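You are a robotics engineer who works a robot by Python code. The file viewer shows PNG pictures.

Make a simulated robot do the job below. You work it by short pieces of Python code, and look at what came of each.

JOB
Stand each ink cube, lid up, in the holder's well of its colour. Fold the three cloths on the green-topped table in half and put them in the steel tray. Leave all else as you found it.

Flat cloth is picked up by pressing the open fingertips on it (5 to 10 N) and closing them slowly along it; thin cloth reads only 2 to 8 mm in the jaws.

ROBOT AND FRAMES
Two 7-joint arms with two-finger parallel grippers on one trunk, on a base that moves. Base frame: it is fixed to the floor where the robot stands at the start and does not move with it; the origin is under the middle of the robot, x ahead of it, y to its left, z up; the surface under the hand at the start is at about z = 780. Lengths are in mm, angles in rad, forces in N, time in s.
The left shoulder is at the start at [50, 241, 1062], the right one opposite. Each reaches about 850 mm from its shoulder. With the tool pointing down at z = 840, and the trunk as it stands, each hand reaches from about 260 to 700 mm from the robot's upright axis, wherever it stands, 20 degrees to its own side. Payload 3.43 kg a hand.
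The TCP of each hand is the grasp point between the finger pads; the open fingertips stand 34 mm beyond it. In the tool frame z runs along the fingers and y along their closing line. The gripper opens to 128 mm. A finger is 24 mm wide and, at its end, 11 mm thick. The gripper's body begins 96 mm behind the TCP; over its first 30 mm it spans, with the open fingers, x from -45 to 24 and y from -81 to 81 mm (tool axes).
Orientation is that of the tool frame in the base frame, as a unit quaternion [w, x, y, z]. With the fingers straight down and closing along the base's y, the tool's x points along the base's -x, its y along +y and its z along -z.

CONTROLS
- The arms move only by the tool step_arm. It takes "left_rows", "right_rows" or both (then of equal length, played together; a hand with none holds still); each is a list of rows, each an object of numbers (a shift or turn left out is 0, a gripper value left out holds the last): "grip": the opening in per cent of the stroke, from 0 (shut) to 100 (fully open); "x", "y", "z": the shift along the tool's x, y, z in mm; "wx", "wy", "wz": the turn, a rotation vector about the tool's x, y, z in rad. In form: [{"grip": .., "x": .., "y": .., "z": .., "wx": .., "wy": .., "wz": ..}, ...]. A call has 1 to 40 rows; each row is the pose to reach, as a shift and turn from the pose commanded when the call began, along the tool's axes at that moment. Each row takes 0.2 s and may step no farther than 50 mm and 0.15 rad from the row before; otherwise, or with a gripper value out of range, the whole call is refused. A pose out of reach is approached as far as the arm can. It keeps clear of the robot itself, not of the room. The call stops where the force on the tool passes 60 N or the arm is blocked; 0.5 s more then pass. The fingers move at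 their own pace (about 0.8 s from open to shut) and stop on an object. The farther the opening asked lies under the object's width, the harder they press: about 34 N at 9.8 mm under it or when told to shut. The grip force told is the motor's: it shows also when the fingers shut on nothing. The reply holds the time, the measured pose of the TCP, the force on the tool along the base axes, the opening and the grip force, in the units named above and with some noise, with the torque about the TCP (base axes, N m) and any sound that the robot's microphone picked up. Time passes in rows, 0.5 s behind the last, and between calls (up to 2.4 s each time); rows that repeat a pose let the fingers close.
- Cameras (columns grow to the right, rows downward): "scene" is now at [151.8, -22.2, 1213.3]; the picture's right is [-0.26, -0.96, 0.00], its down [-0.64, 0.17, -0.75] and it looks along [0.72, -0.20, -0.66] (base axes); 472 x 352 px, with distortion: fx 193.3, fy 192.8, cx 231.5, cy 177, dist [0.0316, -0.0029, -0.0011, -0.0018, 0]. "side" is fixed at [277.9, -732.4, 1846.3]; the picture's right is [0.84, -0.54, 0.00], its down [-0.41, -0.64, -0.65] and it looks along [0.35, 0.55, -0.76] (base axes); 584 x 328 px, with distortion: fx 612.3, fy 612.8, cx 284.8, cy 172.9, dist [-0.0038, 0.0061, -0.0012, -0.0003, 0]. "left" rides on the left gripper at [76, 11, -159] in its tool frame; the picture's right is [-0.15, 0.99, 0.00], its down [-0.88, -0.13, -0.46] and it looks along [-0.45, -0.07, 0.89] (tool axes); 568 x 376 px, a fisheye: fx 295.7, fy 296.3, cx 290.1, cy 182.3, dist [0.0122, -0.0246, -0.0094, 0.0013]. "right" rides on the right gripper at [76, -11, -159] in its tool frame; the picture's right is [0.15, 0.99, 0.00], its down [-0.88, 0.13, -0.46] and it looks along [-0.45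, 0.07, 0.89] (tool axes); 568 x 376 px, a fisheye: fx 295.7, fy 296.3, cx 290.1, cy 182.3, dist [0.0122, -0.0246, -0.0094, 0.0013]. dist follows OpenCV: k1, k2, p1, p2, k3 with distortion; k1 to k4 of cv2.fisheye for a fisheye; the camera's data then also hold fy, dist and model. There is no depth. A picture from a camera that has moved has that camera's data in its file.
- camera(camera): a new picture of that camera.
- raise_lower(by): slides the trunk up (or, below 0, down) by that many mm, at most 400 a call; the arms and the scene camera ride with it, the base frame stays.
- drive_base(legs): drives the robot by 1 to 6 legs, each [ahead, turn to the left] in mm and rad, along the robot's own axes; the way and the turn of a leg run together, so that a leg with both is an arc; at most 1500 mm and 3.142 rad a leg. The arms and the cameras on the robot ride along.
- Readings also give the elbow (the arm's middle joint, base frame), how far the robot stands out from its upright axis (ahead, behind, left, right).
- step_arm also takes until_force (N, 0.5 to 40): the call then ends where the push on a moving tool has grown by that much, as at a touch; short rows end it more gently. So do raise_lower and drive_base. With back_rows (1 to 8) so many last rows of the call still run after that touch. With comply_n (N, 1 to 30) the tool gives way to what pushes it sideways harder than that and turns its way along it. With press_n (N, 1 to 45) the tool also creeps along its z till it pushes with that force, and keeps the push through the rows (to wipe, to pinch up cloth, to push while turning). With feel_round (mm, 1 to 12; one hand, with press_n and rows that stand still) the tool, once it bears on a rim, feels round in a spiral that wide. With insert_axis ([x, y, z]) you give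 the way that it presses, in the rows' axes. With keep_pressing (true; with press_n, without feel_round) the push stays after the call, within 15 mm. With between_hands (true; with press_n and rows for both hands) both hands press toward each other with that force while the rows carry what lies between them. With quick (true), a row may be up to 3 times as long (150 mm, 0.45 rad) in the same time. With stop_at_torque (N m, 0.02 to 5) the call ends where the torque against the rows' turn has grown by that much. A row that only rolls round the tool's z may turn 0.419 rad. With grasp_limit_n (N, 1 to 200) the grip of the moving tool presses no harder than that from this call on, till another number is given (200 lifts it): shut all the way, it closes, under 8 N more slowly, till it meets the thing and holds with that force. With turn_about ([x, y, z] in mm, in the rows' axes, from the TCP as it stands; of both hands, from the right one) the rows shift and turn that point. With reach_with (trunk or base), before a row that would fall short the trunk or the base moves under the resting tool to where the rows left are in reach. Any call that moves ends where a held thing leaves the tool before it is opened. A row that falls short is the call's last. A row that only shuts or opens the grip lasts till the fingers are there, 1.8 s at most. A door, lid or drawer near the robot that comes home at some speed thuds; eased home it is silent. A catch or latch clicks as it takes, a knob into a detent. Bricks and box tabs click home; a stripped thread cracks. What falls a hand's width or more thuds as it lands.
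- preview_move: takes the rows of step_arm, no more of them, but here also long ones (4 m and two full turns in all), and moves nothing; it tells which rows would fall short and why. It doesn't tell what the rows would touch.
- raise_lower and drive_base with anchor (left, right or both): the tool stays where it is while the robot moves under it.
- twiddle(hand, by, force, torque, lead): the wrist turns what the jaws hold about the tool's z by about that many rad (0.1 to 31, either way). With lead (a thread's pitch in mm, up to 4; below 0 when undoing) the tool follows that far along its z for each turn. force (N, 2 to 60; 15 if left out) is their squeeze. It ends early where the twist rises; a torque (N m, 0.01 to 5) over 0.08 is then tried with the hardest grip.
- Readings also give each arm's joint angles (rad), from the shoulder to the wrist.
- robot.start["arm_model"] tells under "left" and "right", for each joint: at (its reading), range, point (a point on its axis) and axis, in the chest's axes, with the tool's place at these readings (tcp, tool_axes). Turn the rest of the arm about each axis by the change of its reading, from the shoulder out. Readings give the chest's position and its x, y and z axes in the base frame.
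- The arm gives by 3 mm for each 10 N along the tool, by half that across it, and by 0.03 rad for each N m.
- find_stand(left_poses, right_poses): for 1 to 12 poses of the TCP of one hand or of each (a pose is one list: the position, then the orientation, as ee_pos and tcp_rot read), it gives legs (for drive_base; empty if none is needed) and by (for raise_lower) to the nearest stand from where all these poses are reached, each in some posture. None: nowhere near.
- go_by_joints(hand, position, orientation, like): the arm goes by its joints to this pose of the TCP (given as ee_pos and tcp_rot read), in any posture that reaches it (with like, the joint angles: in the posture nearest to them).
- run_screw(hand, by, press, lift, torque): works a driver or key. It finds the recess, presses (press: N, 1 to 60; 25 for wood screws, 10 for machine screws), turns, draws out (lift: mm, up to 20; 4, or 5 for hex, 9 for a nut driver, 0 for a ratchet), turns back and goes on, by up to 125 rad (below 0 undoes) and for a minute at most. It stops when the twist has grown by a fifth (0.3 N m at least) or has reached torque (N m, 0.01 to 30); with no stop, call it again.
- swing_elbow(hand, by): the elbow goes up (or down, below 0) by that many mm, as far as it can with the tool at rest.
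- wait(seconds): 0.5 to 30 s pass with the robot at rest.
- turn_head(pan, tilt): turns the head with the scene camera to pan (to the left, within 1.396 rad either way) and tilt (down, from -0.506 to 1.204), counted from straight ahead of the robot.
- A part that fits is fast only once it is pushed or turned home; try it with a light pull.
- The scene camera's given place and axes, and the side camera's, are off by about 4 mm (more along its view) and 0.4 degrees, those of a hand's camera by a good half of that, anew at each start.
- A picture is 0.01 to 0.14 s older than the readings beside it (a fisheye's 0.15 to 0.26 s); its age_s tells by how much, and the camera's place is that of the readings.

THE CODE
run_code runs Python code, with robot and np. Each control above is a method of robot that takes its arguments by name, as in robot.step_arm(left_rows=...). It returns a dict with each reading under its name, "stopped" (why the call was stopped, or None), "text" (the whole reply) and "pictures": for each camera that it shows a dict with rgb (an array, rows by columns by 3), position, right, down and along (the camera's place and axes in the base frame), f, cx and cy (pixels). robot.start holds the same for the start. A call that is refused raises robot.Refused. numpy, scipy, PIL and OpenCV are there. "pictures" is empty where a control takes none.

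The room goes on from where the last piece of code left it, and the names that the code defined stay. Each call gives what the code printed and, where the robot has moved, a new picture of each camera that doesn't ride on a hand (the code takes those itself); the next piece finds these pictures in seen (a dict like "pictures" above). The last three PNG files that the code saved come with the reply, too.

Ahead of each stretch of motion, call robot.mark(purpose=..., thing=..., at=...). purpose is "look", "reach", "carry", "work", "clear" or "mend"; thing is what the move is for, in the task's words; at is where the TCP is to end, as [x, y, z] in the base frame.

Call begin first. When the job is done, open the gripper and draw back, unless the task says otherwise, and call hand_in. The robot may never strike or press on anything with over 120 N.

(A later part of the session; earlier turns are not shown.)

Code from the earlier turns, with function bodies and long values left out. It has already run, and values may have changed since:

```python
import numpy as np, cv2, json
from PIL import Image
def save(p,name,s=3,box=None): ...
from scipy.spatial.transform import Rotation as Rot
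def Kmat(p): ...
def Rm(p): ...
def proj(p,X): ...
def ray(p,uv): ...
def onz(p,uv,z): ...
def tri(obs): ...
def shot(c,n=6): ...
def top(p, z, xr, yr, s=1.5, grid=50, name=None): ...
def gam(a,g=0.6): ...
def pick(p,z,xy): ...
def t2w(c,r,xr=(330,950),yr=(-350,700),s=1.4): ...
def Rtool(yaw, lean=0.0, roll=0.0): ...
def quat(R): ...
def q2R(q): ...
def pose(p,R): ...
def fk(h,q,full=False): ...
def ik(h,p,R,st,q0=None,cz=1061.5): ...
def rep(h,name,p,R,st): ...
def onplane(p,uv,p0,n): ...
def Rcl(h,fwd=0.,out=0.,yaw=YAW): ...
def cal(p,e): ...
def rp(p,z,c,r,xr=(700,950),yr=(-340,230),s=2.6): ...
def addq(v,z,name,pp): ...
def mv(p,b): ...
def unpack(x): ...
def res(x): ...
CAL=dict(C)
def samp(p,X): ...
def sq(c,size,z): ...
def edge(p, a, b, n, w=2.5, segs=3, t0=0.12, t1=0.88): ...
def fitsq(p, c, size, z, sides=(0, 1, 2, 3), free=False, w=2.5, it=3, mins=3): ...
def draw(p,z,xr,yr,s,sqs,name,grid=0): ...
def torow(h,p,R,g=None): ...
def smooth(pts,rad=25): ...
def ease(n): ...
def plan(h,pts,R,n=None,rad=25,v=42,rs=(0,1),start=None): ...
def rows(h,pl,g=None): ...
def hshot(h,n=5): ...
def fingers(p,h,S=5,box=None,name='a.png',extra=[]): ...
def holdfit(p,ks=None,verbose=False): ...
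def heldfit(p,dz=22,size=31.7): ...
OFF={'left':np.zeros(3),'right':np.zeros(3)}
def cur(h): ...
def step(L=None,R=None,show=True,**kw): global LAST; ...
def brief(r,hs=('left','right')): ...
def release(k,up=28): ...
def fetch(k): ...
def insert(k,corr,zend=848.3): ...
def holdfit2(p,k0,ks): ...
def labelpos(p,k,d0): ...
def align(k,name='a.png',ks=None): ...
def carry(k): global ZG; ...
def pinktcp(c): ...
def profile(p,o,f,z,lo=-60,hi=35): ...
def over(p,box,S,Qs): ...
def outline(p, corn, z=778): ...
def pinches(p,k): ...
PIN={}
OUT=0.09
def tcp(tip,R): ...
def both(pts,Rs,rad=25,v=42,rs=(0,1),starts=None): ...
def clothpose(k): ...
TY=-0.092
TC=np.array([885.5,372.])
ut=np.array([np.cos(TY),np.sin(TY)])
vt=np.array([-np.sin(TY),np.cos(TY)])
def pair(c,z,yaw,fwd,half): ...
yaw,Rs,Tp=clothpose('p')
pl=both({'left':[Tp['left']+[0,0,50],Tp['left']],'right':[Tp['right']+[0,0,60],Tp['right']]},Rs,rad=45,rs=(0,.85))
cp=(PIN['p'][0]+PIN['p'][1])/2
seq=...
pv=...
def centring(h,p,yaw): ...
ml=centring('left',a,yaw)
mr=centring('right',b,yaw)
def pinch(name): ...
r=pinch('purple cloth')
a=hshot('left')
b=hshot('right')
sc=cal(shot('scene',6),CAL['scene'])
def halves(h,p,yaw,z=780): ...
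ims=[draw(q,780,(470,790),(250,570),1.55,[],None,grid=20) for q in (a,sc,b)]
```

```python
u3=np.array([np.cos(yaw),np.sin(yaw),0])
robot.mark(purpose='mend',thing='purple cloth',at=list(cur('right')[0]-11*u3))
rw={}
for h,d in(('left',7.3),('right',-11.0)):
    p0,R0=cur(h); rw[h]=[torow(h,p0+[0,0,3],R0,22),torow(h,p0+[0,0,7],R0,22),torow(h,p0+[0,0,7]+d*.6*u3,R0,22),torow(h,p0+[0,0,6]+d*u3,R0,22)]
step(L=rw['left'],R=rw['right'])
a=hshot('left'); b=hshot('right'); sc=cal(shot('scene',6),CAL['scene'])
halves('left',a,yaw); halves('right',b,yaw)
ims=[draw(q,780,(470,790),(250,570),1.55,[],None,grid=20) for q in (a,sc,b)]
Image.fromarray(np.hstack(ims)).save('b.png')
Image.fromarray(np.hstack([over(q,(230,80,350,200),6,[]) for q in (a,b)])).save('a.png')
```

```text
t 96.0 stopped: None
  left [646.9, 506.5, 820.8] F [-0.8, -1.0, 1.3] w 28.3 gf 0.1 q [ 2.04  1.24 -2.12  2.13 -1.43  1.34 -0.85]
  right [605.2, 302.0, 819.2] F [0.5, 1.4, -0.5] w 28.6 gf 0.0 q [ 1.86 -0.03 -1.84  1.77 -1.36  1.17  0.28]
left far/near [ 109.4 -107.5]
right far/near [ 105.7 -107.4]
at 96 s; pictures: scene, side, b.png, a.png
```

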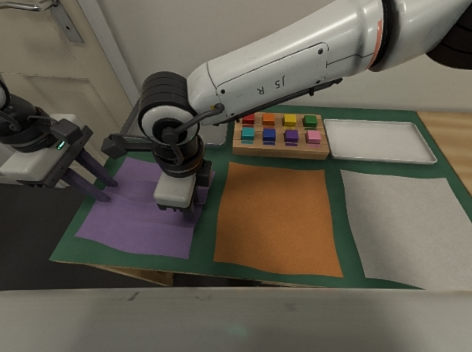

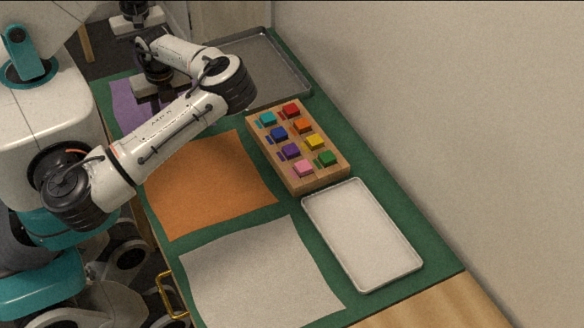

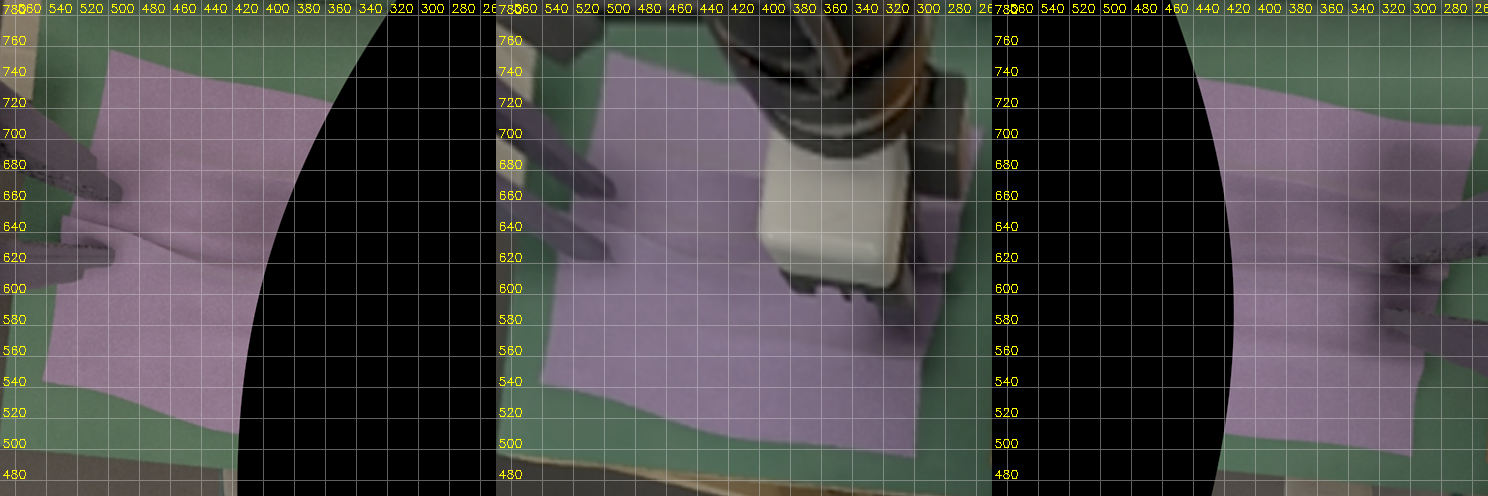

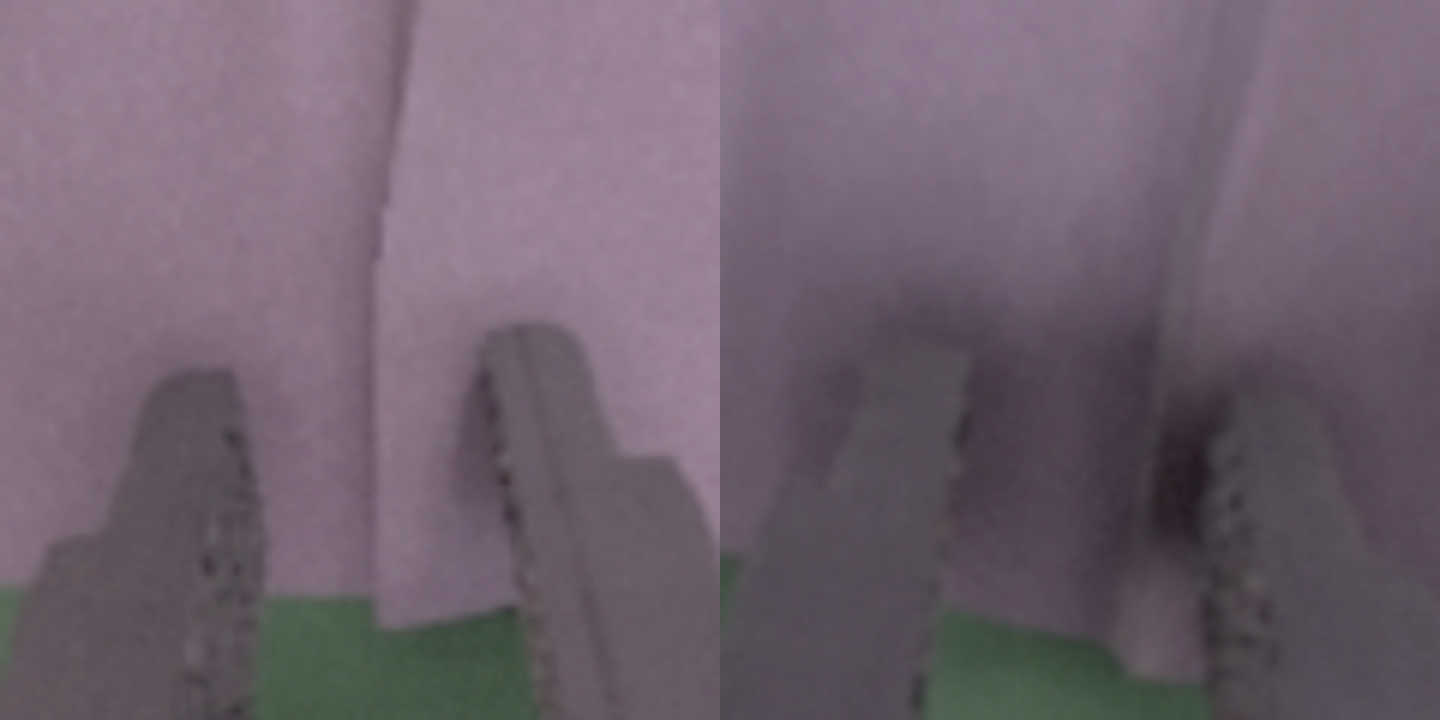

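```python
robot.mark(purpose='work',thing='purple cloth',at=list(cur('right')[0]-[0,0,4]))
rw={}
for h,d in(('left',2.0),('right',-2.0)):
    p0,R0=cur(h); base=torow(h,p0+d*u3,R0); rw[h]=[dict(base,grip=float(g)) for g in (22,22,22,15,8,0,0)]
r=step(L=rw['left'],R=rw['right'],press_n=8)
a=hshot('left'); b=hshot('right'); sc=cal(shot('scene',6),CAL['scene'])
halves('left',a,yaw); halves('right',b,yaw)
ims=[draw(q,780,(470,790),(250,570),1.55,[],None,grid=20) for q in (a,sc,b)]
Image.fromarray(np.hstack(ims)).save('b.png')
Image.fromarray(np.hstack([over(q,(230,80,350,200),6,[]) for q in (a,b)])).save('a.png')
```

```text
t 102.7 stopped: None
  left [648.2, 505.7, 816.8] F [0.0, -0.7, 8.4] w 3.4 gf 10.2 q [ 2.02  1.23 -2.12  2.13 -1.45  1.33 -0.84]
  right [602.0, 303.4, 817.1] F [-1.1, 1.5, 8.6] w 3.6 gf 13.6 q [ 1.85 -0.03 -1.84  1.78 -1.37  1.16  0.28]
left far/near [ 95.4 -99.2]
right far/near [ 97.9 -96.1]
at 103 s; pictures: scene, side, b.png, a.png
```

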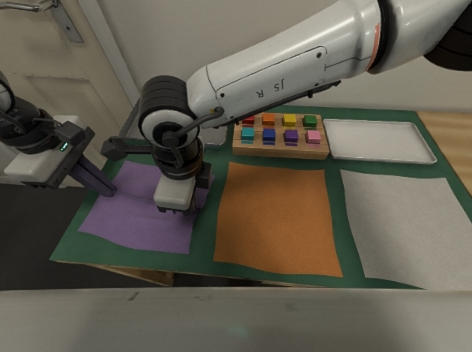

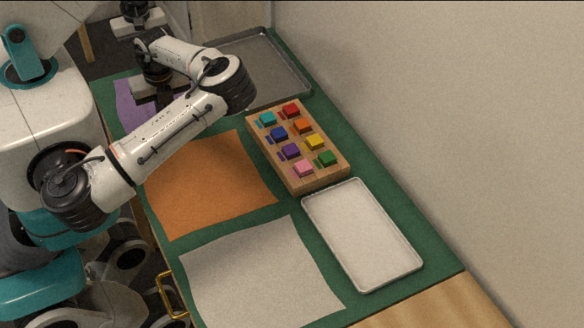

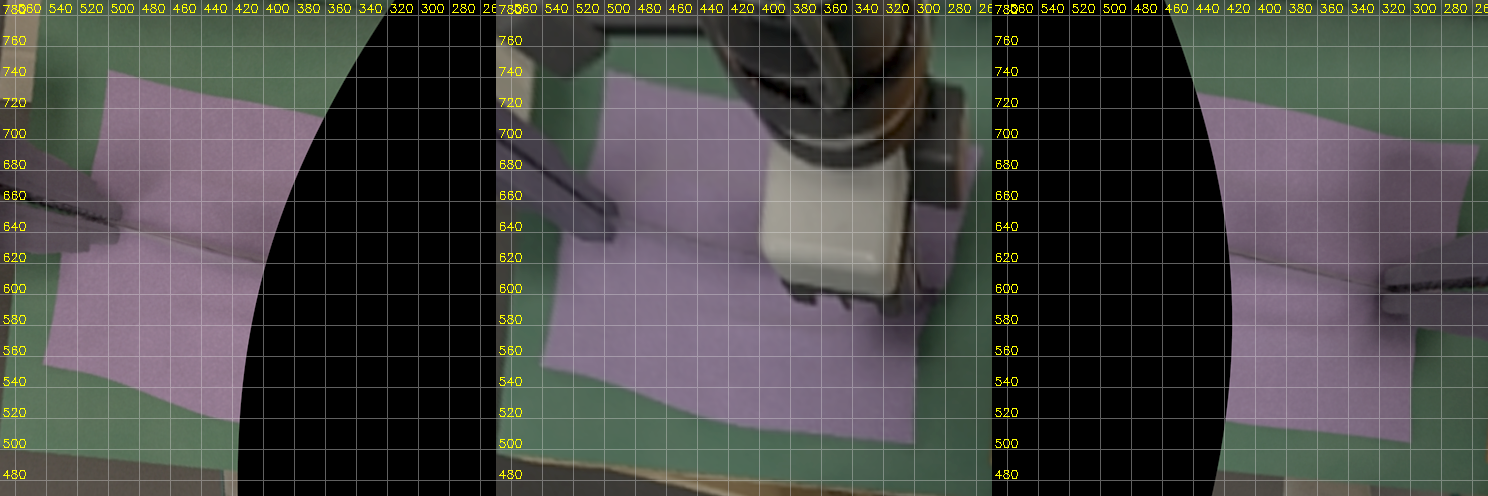

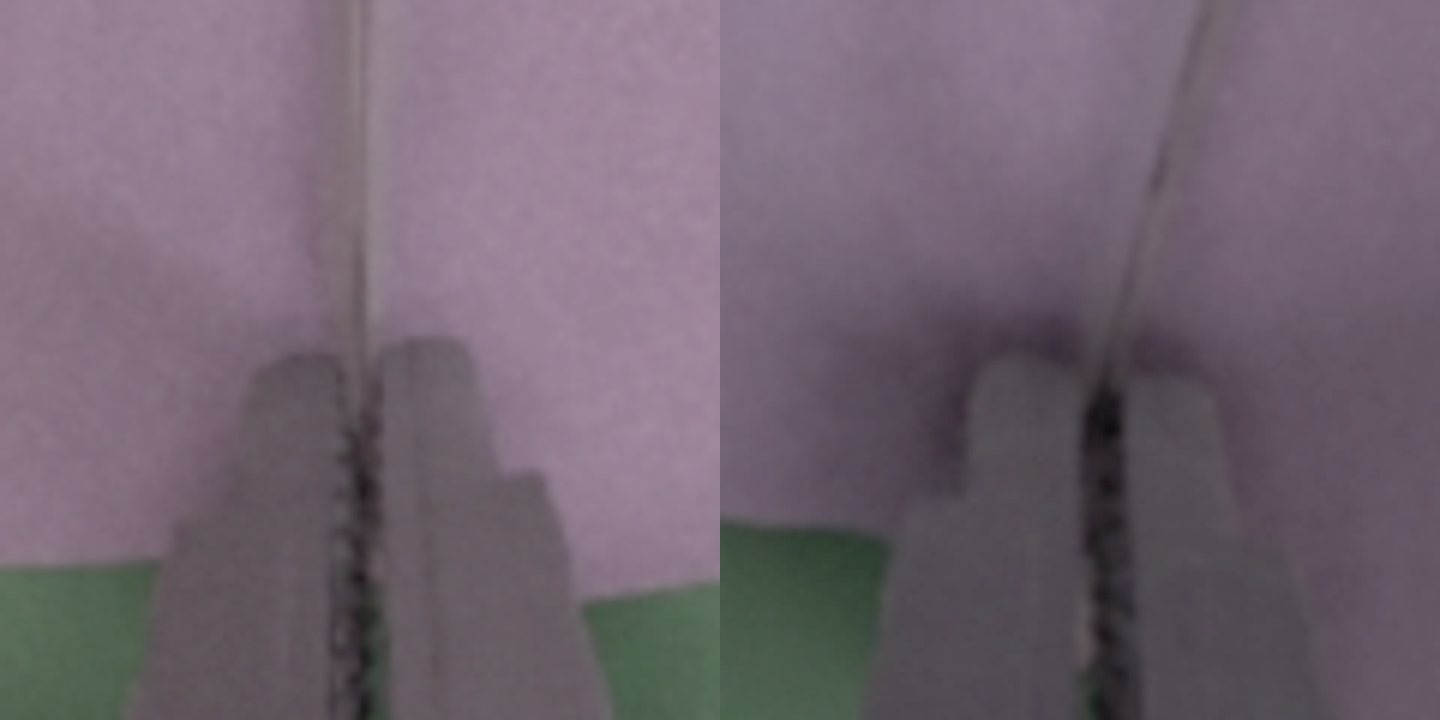

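```python
def tips():
    return {h:cur(h)[0]+34*cur(h)[1][:,2] for h in('left','right')}
def pairplan(way,n=None,v=35,rad=30):
    # way: list of (centre xy, tip z, yaw, forward lean, half); starts at the present pose, rows keep the hands' spacing
    T=tips(); c0=(T['left']+T['right'])/2; d=T['left']-T['right']
    R0={h:cur(h)[1] for h in T}
    y0=-np.arctan2(d[0],d[1]); h0=np.linalg.norm(d[:2])/2
    Rl=R0['left']; f0=np.arcsin(np.clip(-Rl[2,1],-1,1))*-1
    pts=[c0]+[np.r_[w_[0],w_[1]] for w_ in way]; out,s=smooth(pts,rad)
    sk=np.r_[0,np.cumsum(np.linalg.norm(np.diff(pts,axis=0),axis=1))]; sk=sk/sk[-1]*s[-1]
    fw0=np.arctan2(Rl[:2,2]@np.array([np.cos(y0),np.sin(y0)]),-Rl[2,2])
    Y=[y0]+[w_[2] for w_ in way]; F=[fw0]+[w_[3] for w_ in way]; H=[h0]+[w_[4] for w_ in way]
    if n is None:
        n=2
        while np.diff(np.r_[0,ease(n)]).max()*s[-1]>v: n+=1
    res={'left':[],'right':[]}; start=pair(c0[:2],c0[2],y0,fw0,h0)
    for a_ in ease(n):
        x=a_*s[-1]; c=np.array([np.interp(x,s,out[:,k]) for k in range(3)])
        q=pair(c[:2],c[2],np.interp(x,sk,Y),np.interp(x,sk,F),np.interp(x,sk,H))
        fade=max(0,1-x/sk[1])
        for h in res:
            e=Rot.from_matrix(start[h][1].T@R0[h]).as_rotvec(); R=q[h][1]@Rot.from_rotvec(e*fade).as_matrix()
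            tip=q[h][0]+34*q[h][1][:,2]+fade*(T[h]-(start[h][0]+34*start[h][1][:,2]))
            res[h].append((tcp(tip,R),R))
    return res
T=tips(); cp=((T['left']+T['right'])/2)[:2]; HALF=np.linalg.norm((T['left']-T['right'])[:2])/2; print(cp,HALF)
OFF['left']=np.array([0,0,-2.]); OFF['right']=np.array([0,0,-2.])
pl=pairplan([(cp+10*ut,922,TY,0.1,HALF)],v=25)
robot.mark(purpose='work',thing='purple cloth',at=list(pl['right'][-1][0]))
r=step(L=rows('left',pl['left'],0),R=rows('right',pl['right'],0))
a=hshot('left'); b=hshot('right')
Image.fromarray(np.hstack([over(q,(150,0,430,260),2,[]) for q in (a,b)])).save('a.png')
save(gam(shot('scene',5)['rgb'],.7),'b.png',5,(0,60,280,280))
save(gam(shot('side',5)['rgb'],.7),'c.png',5,(60,0,320,180))
```

```text
[625.20425563 404.68772241] 100.71483047113637
t 104.9 stopped: None
  left [642.5, 507.6, 955.8] F [-0.8, -2.2, -1.8] w 3.4 gf 10.6 q [ 2.3   1.27 -1.92  2.13 -1.21  1.62 -0.81]
  right [624.0, 301.2, 954.5] F [0.4, 2.6, -1.3] w 3.4 gf 13.3 q [ 2.06  0.01 -1.62  1.69 -1.2   1.41  0.16]
at 106 s; pictures: scene, side, a.png, b.png, c.png
```

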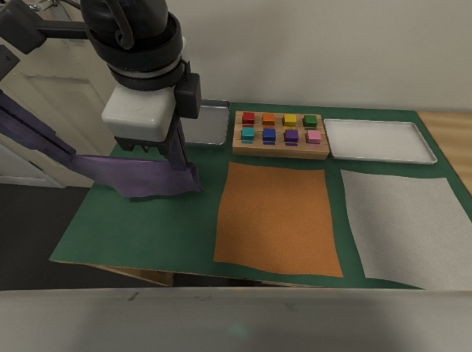

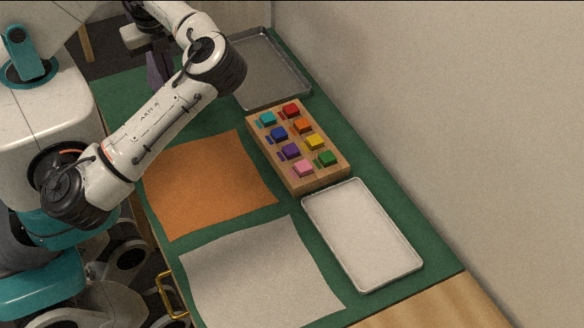

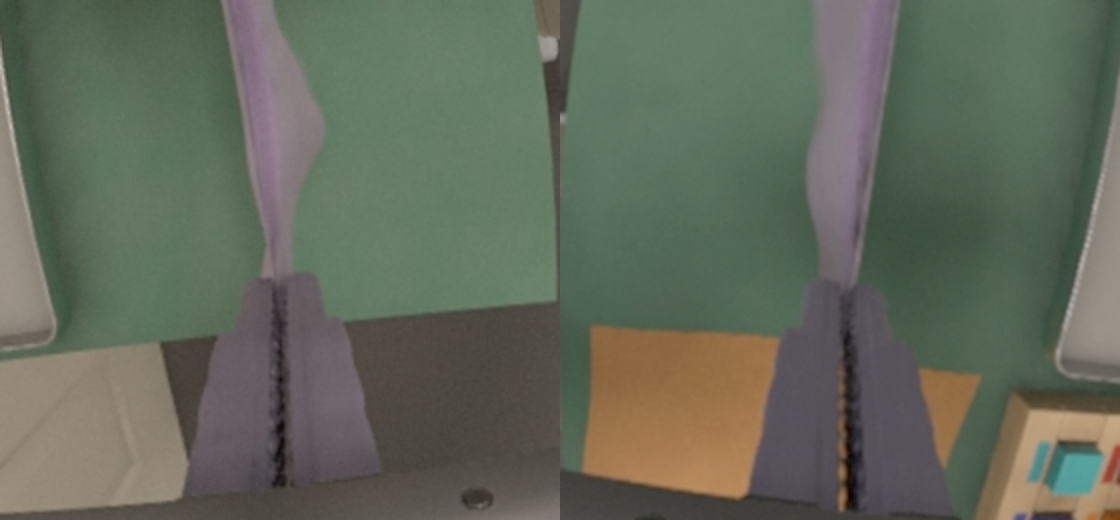

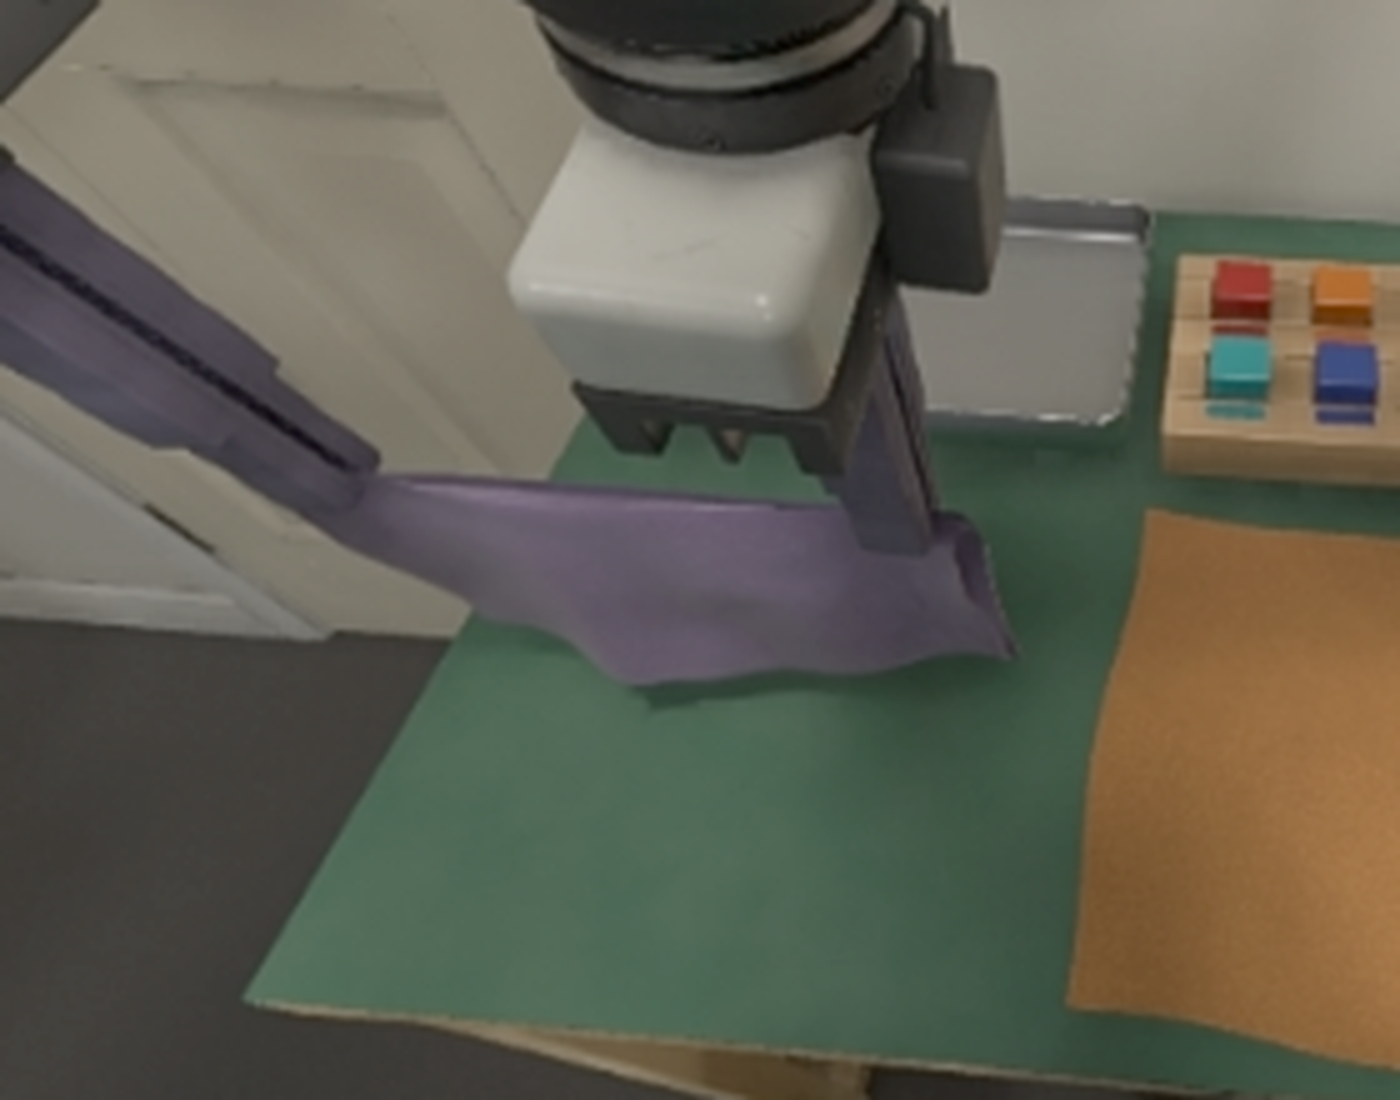

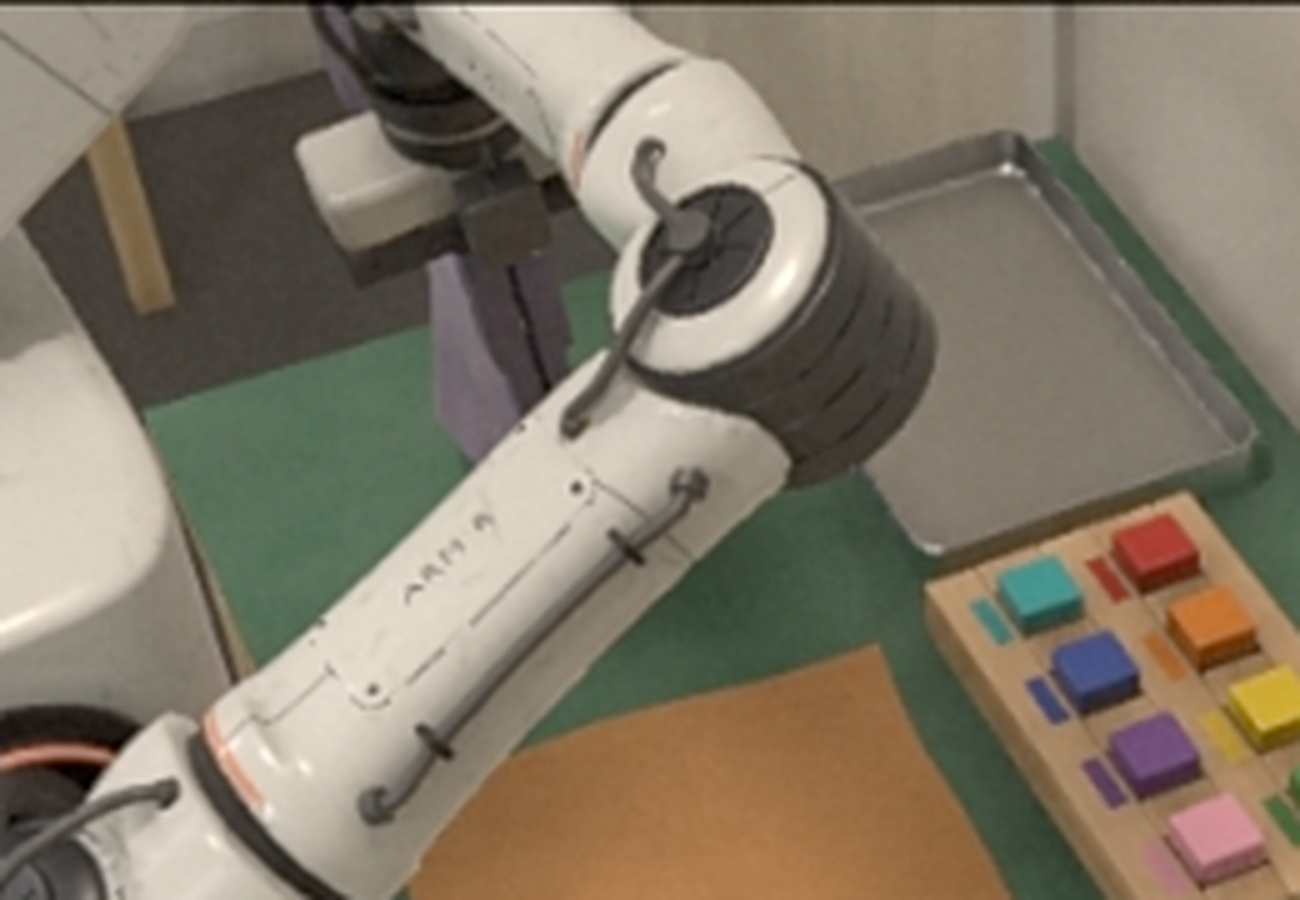

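```python
sc=cal(shot('scene',6),CAL['scene']); T=tips(); c0=(T['left']+T['right'])/2
px=np.array([[1017,655],[1005,660],[630,684],[850,675],[478,612],[965,513],[380,475],[600,487]])/5+[0,60]-.5
X=onplane(sc,px,c0,np.r_[ut,0]); print(np.c_[(X[:,:2]-c0[:2])@vt,X[:,2]-c0[2]].round(), c0)
X=onplane(sc,px,c0-15*np.r_[ut,0],np.r_[ut,0]); print(np.c_[(X[:,:2]-c0[:2])@vt,X[:,2]-c0[2]].round(), c0)
```

```text
[[-130.  -97.]
 [-124. -103.]
 [  70. -157.]
 [ -47. -129.]
 [ 108.  -95.]
 [-124.    3.]
 [  84.    1.]
 [   5.    3.]] [636.43637318 403.91837404 921.44484886]
[[-136.  -69.]
 [-130.  -74.]
 [  49. -125.]
 [ -60.  -99.]
 [  84.  -68.]
 [-131.   23.]
 [  62.   21.]
 [ -12.   23.]] [636.43637318 403.91837404 921.44484886]
at 107 s; pictures: none, as the robot has not moved
```

```python
def run_pair(pl,g=0,check=True,**kw):
    L=rows('left',pl['left'],g); R=rows('right',pl['right'],g)
    if check:
        pv=robot.preview_move(left_rows=L,right_rows=R); assert 'every row is in reach' in pv['text'],pv['text']
    r=step(L=L,R=R,**kw); assert r['stopped'] is None; return r
def looks():
    global a,b
    a=hshot('left'); b=hshot('right')
    Image.fromarray(np.hstack([over(q,(110,0,470,280),2,[]) for q in (a,b)])).save('a.png')
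    save(gam(shot('scene',5)['rgb'],.7),'b.png',8,(90,50,260,170))
    save(gam(shot('side',5)['rgb'],.7),'c.png',7,(180,0,330,130))
robot.mark(purpose='carry',thing='purple cloth',at=list(pair(TC-45*ut,796,TY,.65,HALF)['right'][0]))
run_pair(pairplan([(TC-90*ut,940,TY,.33,HALF),(TC+45*ut,936,TY,.5,HALF),(TC+70*ut,898,TY,.5,HALF)],v=30))
looks()
```

```text
t 109.9 stopped: None
  left [948.9, 469.9, 928.7] F [-0.6, -3.4, 1.9] w 3.4 gf 10.7 q [ 1.9   0.7  -1.89  1.26 -1.44  1.05 -1.12]
  right [929.0, 262.1, 927.3] F [-0.2, 4.6, -0.3] w 3.4 gf 13.7 q [ 1.85 -0.11 -1.85  0.88 -1.56  1.2  -0.48]
at 111 s; pictures: scene, side, a.png, b.png, c.png
```

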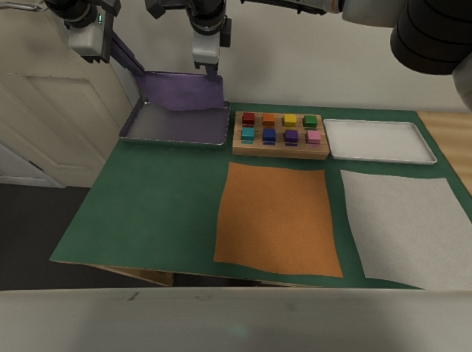

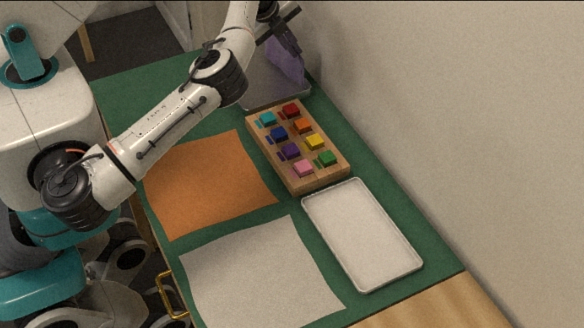

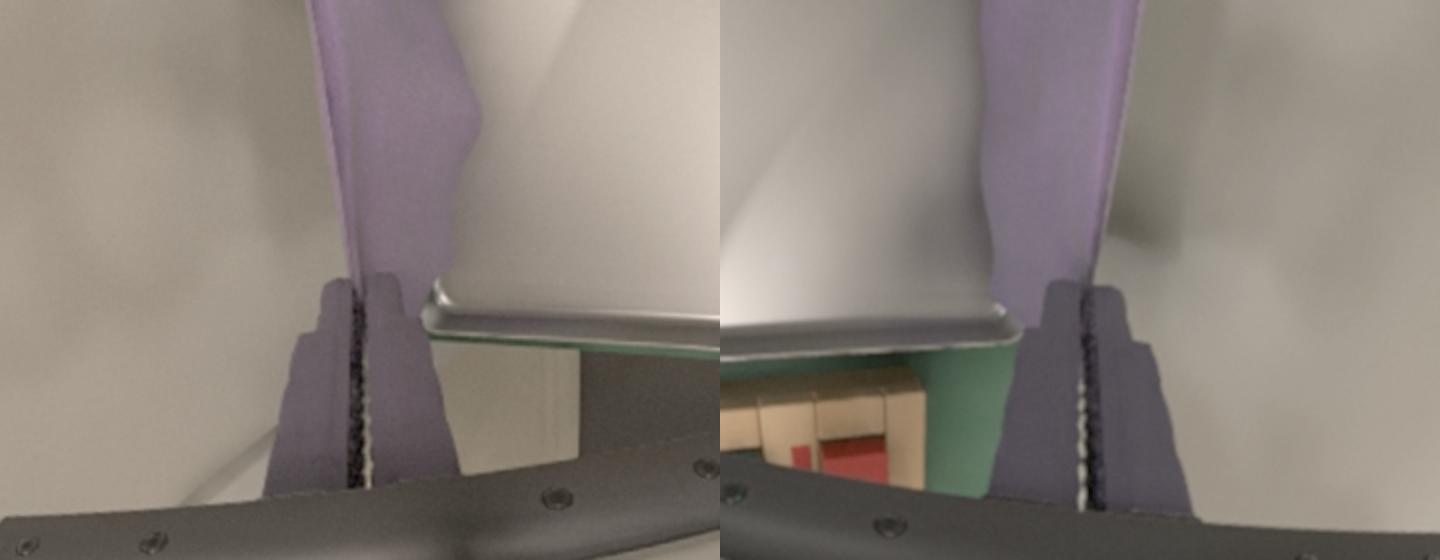

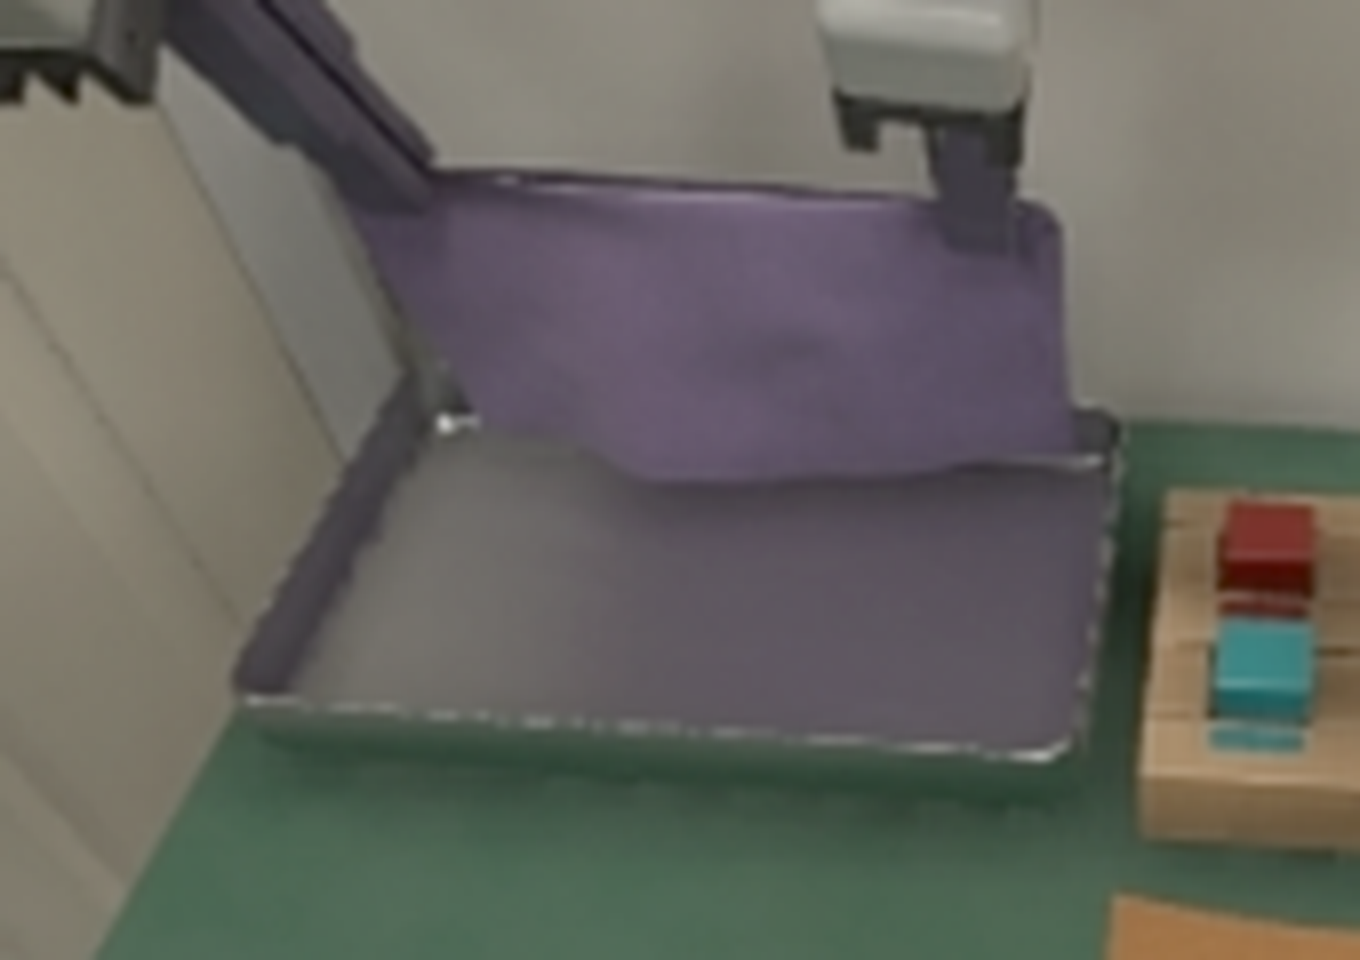

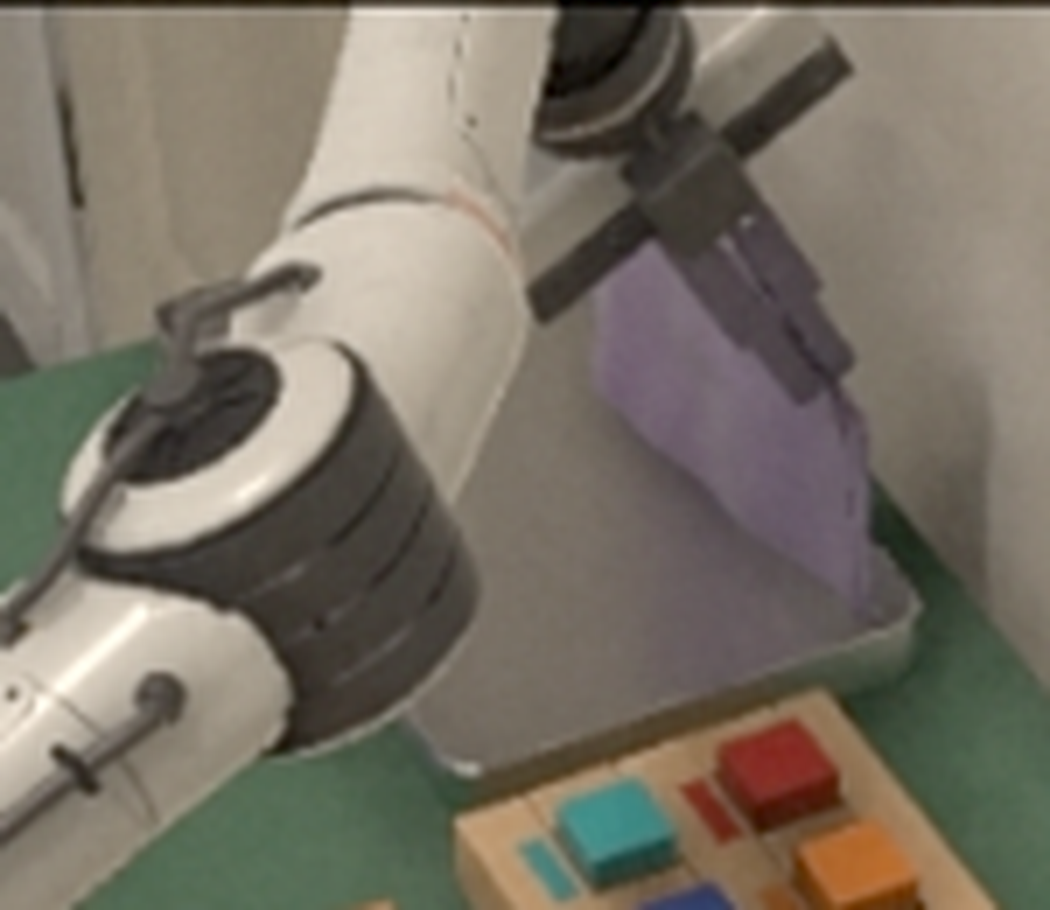

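```python
sc=cal(shot('scene',6),CAL['scene']); sd_=cal(shot('side',6),CAL['side'])
for ob in ([(sc,(172,109.8)),(a,(350.5,57))],[(sc,(223.8,106.5)),(sd_,(302.3,86.8))]):
    X,e=tri(ob); print(X.round(),e,'u,v',((X[:2]-TC)@ut).round(),((X[:2]-TC)@vt).round())
run_pair(pairplan([(TC+28*ut,882,TY,.54,HALF),(TC-18*ut,846,TY,.6,HALF),(TC-46*ut,797,TY,.65,HALF)],v=18,rad=25))
looks()
```

```text
[944. 404. 786.] [0.5, 0.5] u,v 56.0 37.0
[947. 237. 799.] [2.2, 2.2] u,v 74.0 -128.0
t 113.7 stopped: None
  left [828.3, 482.6, 824.5] F [-1.3, -3.0, 1.8] w 3.4 gf 10.6 q [ 1.85  1.1  -2.07  1.98 -2.06  0.8  -0.59]
  right [810.0, 275.5, 823.6] F [1.3, 3.1, 0.2] w 3.4 gf 13.0 q [ 1.88 -0.05 -2.06  1.6  -1.98  1.11  0.33]
at 114 s; pictures: scene, side, a.png, b.png, c.png
```

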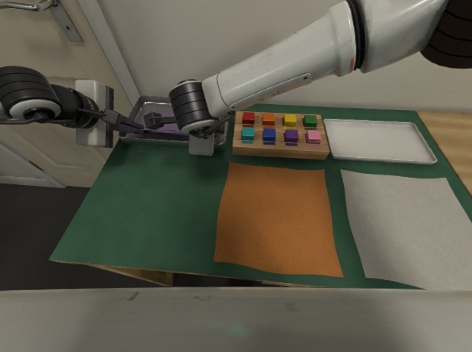

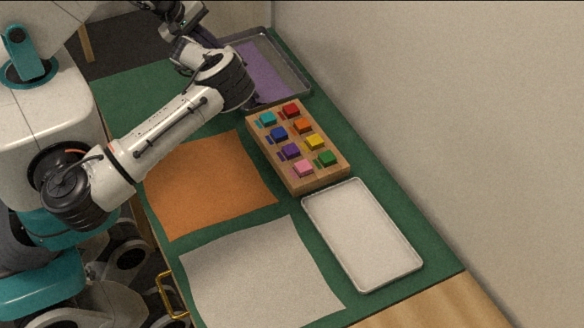

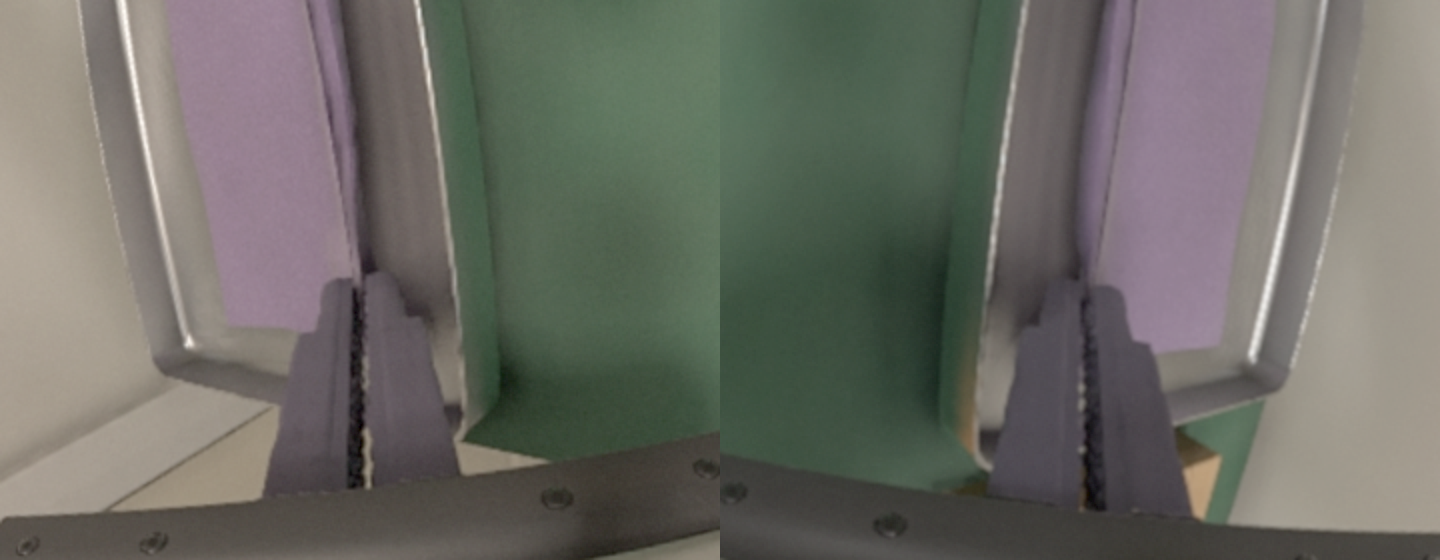

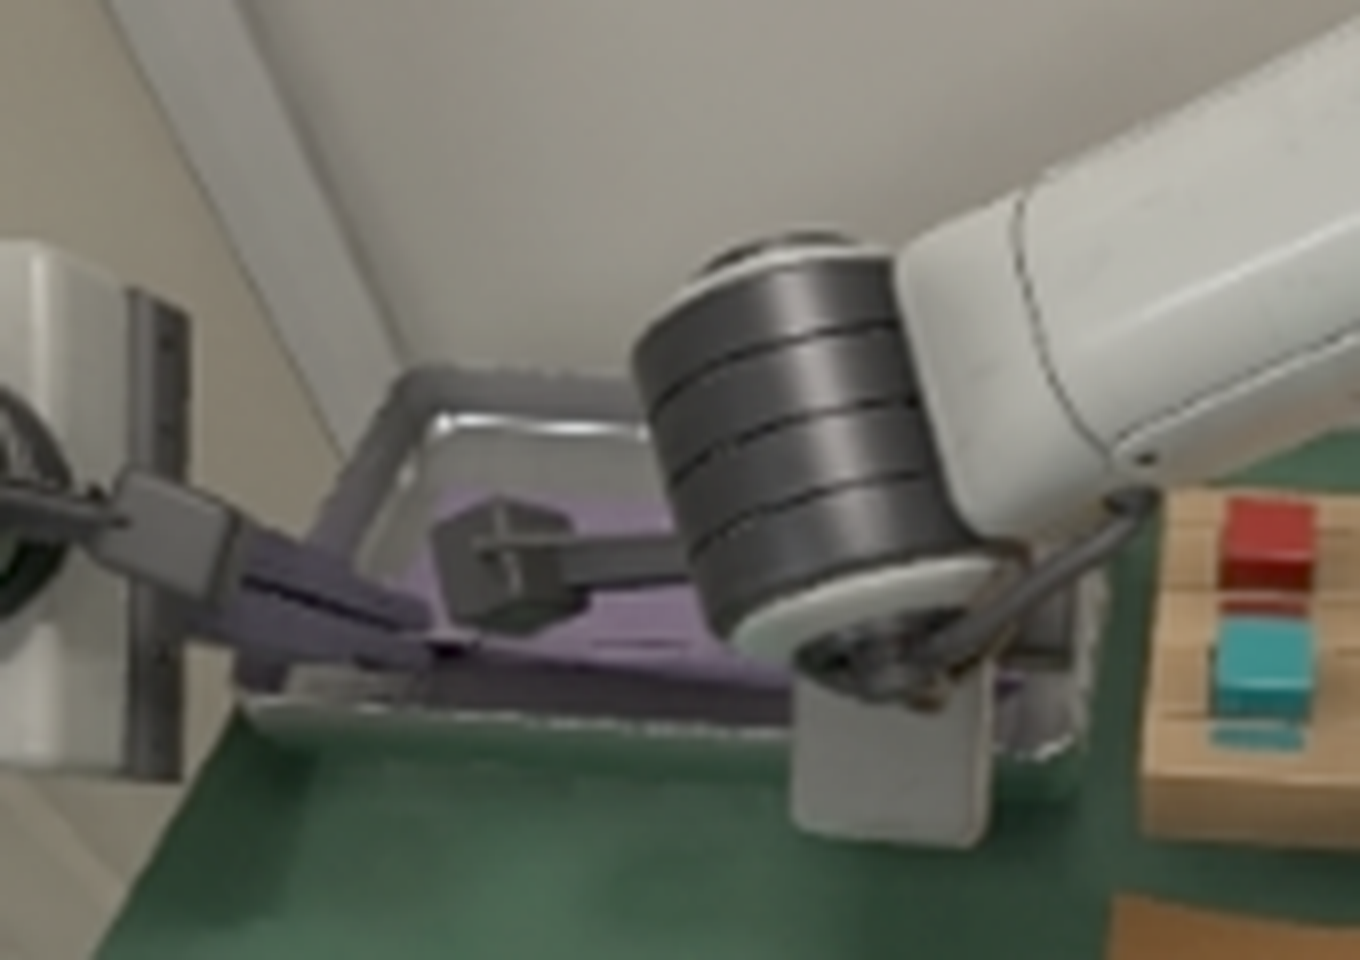

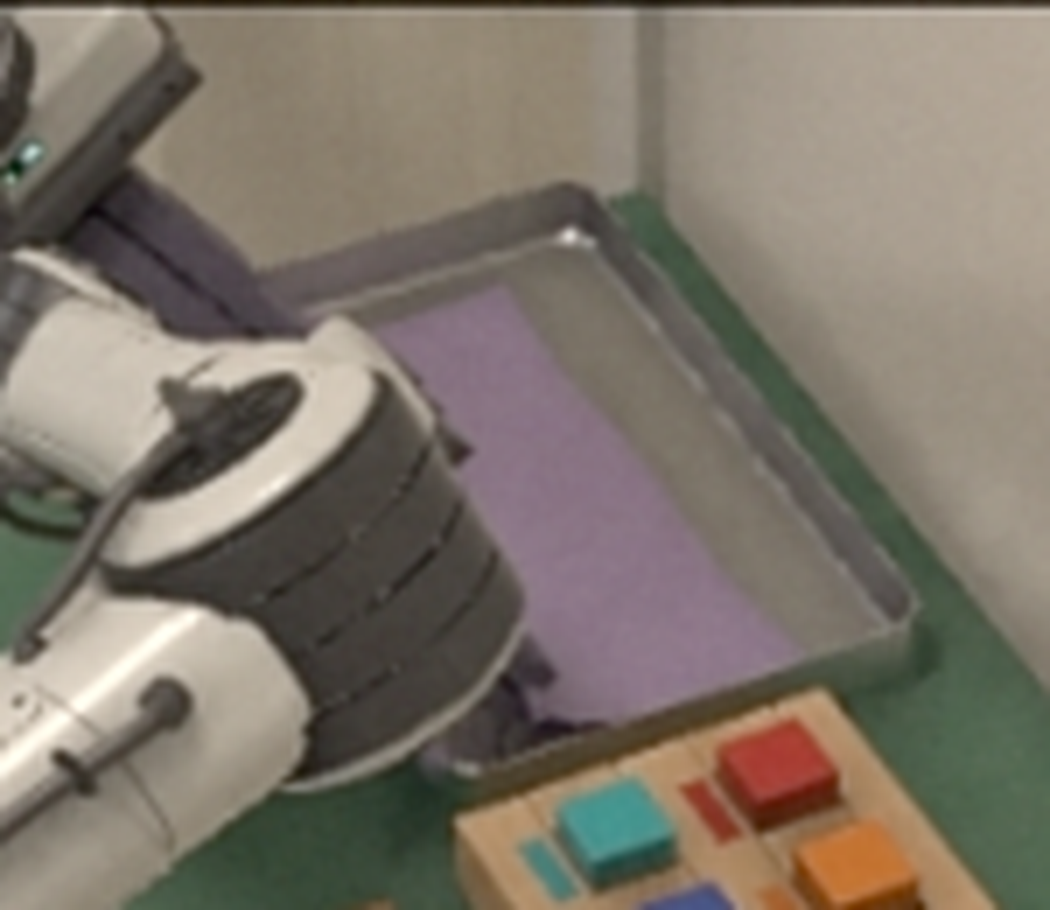

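```python
def letgo(name):
    p0,R0=cur('right'); robot.mark(purpose='clear',thing=name,at=list(p0-70*R0[:,2]))
    rw=[dict(grip=14.)]+[dict(grip=14.,z=-float(d)) for d in (8,22,42,60,70)]
    return step(L=rw,R=rw)
letgo('purple cloth'); looks()
ims=[draw(q,783,(770,1010),(210,550),2,[],None,grid=20) for q in (a,b)]
Image.fromarray(np.hstack(ims)).save('b.png')
```

```text
t 115.7 stopped: None
  left [786.8, 493.3, 879.5] F [1.2, -1.5, -1.1] w 18.2 gf 0.1 q [ 2.02  1.25 -2.06  2.14 -1.93  0.94 -0.67]
  right [766.7, 272.0, 879.6] F [0.9, 2.1, -0.3] w 18.2 gf 0.0 q [ 2.02 -0.01 -1.96  1.77 -1.88  1.2   0.38]
at 116 s; pictures: scene, side, a.png, c.png, b.png
```

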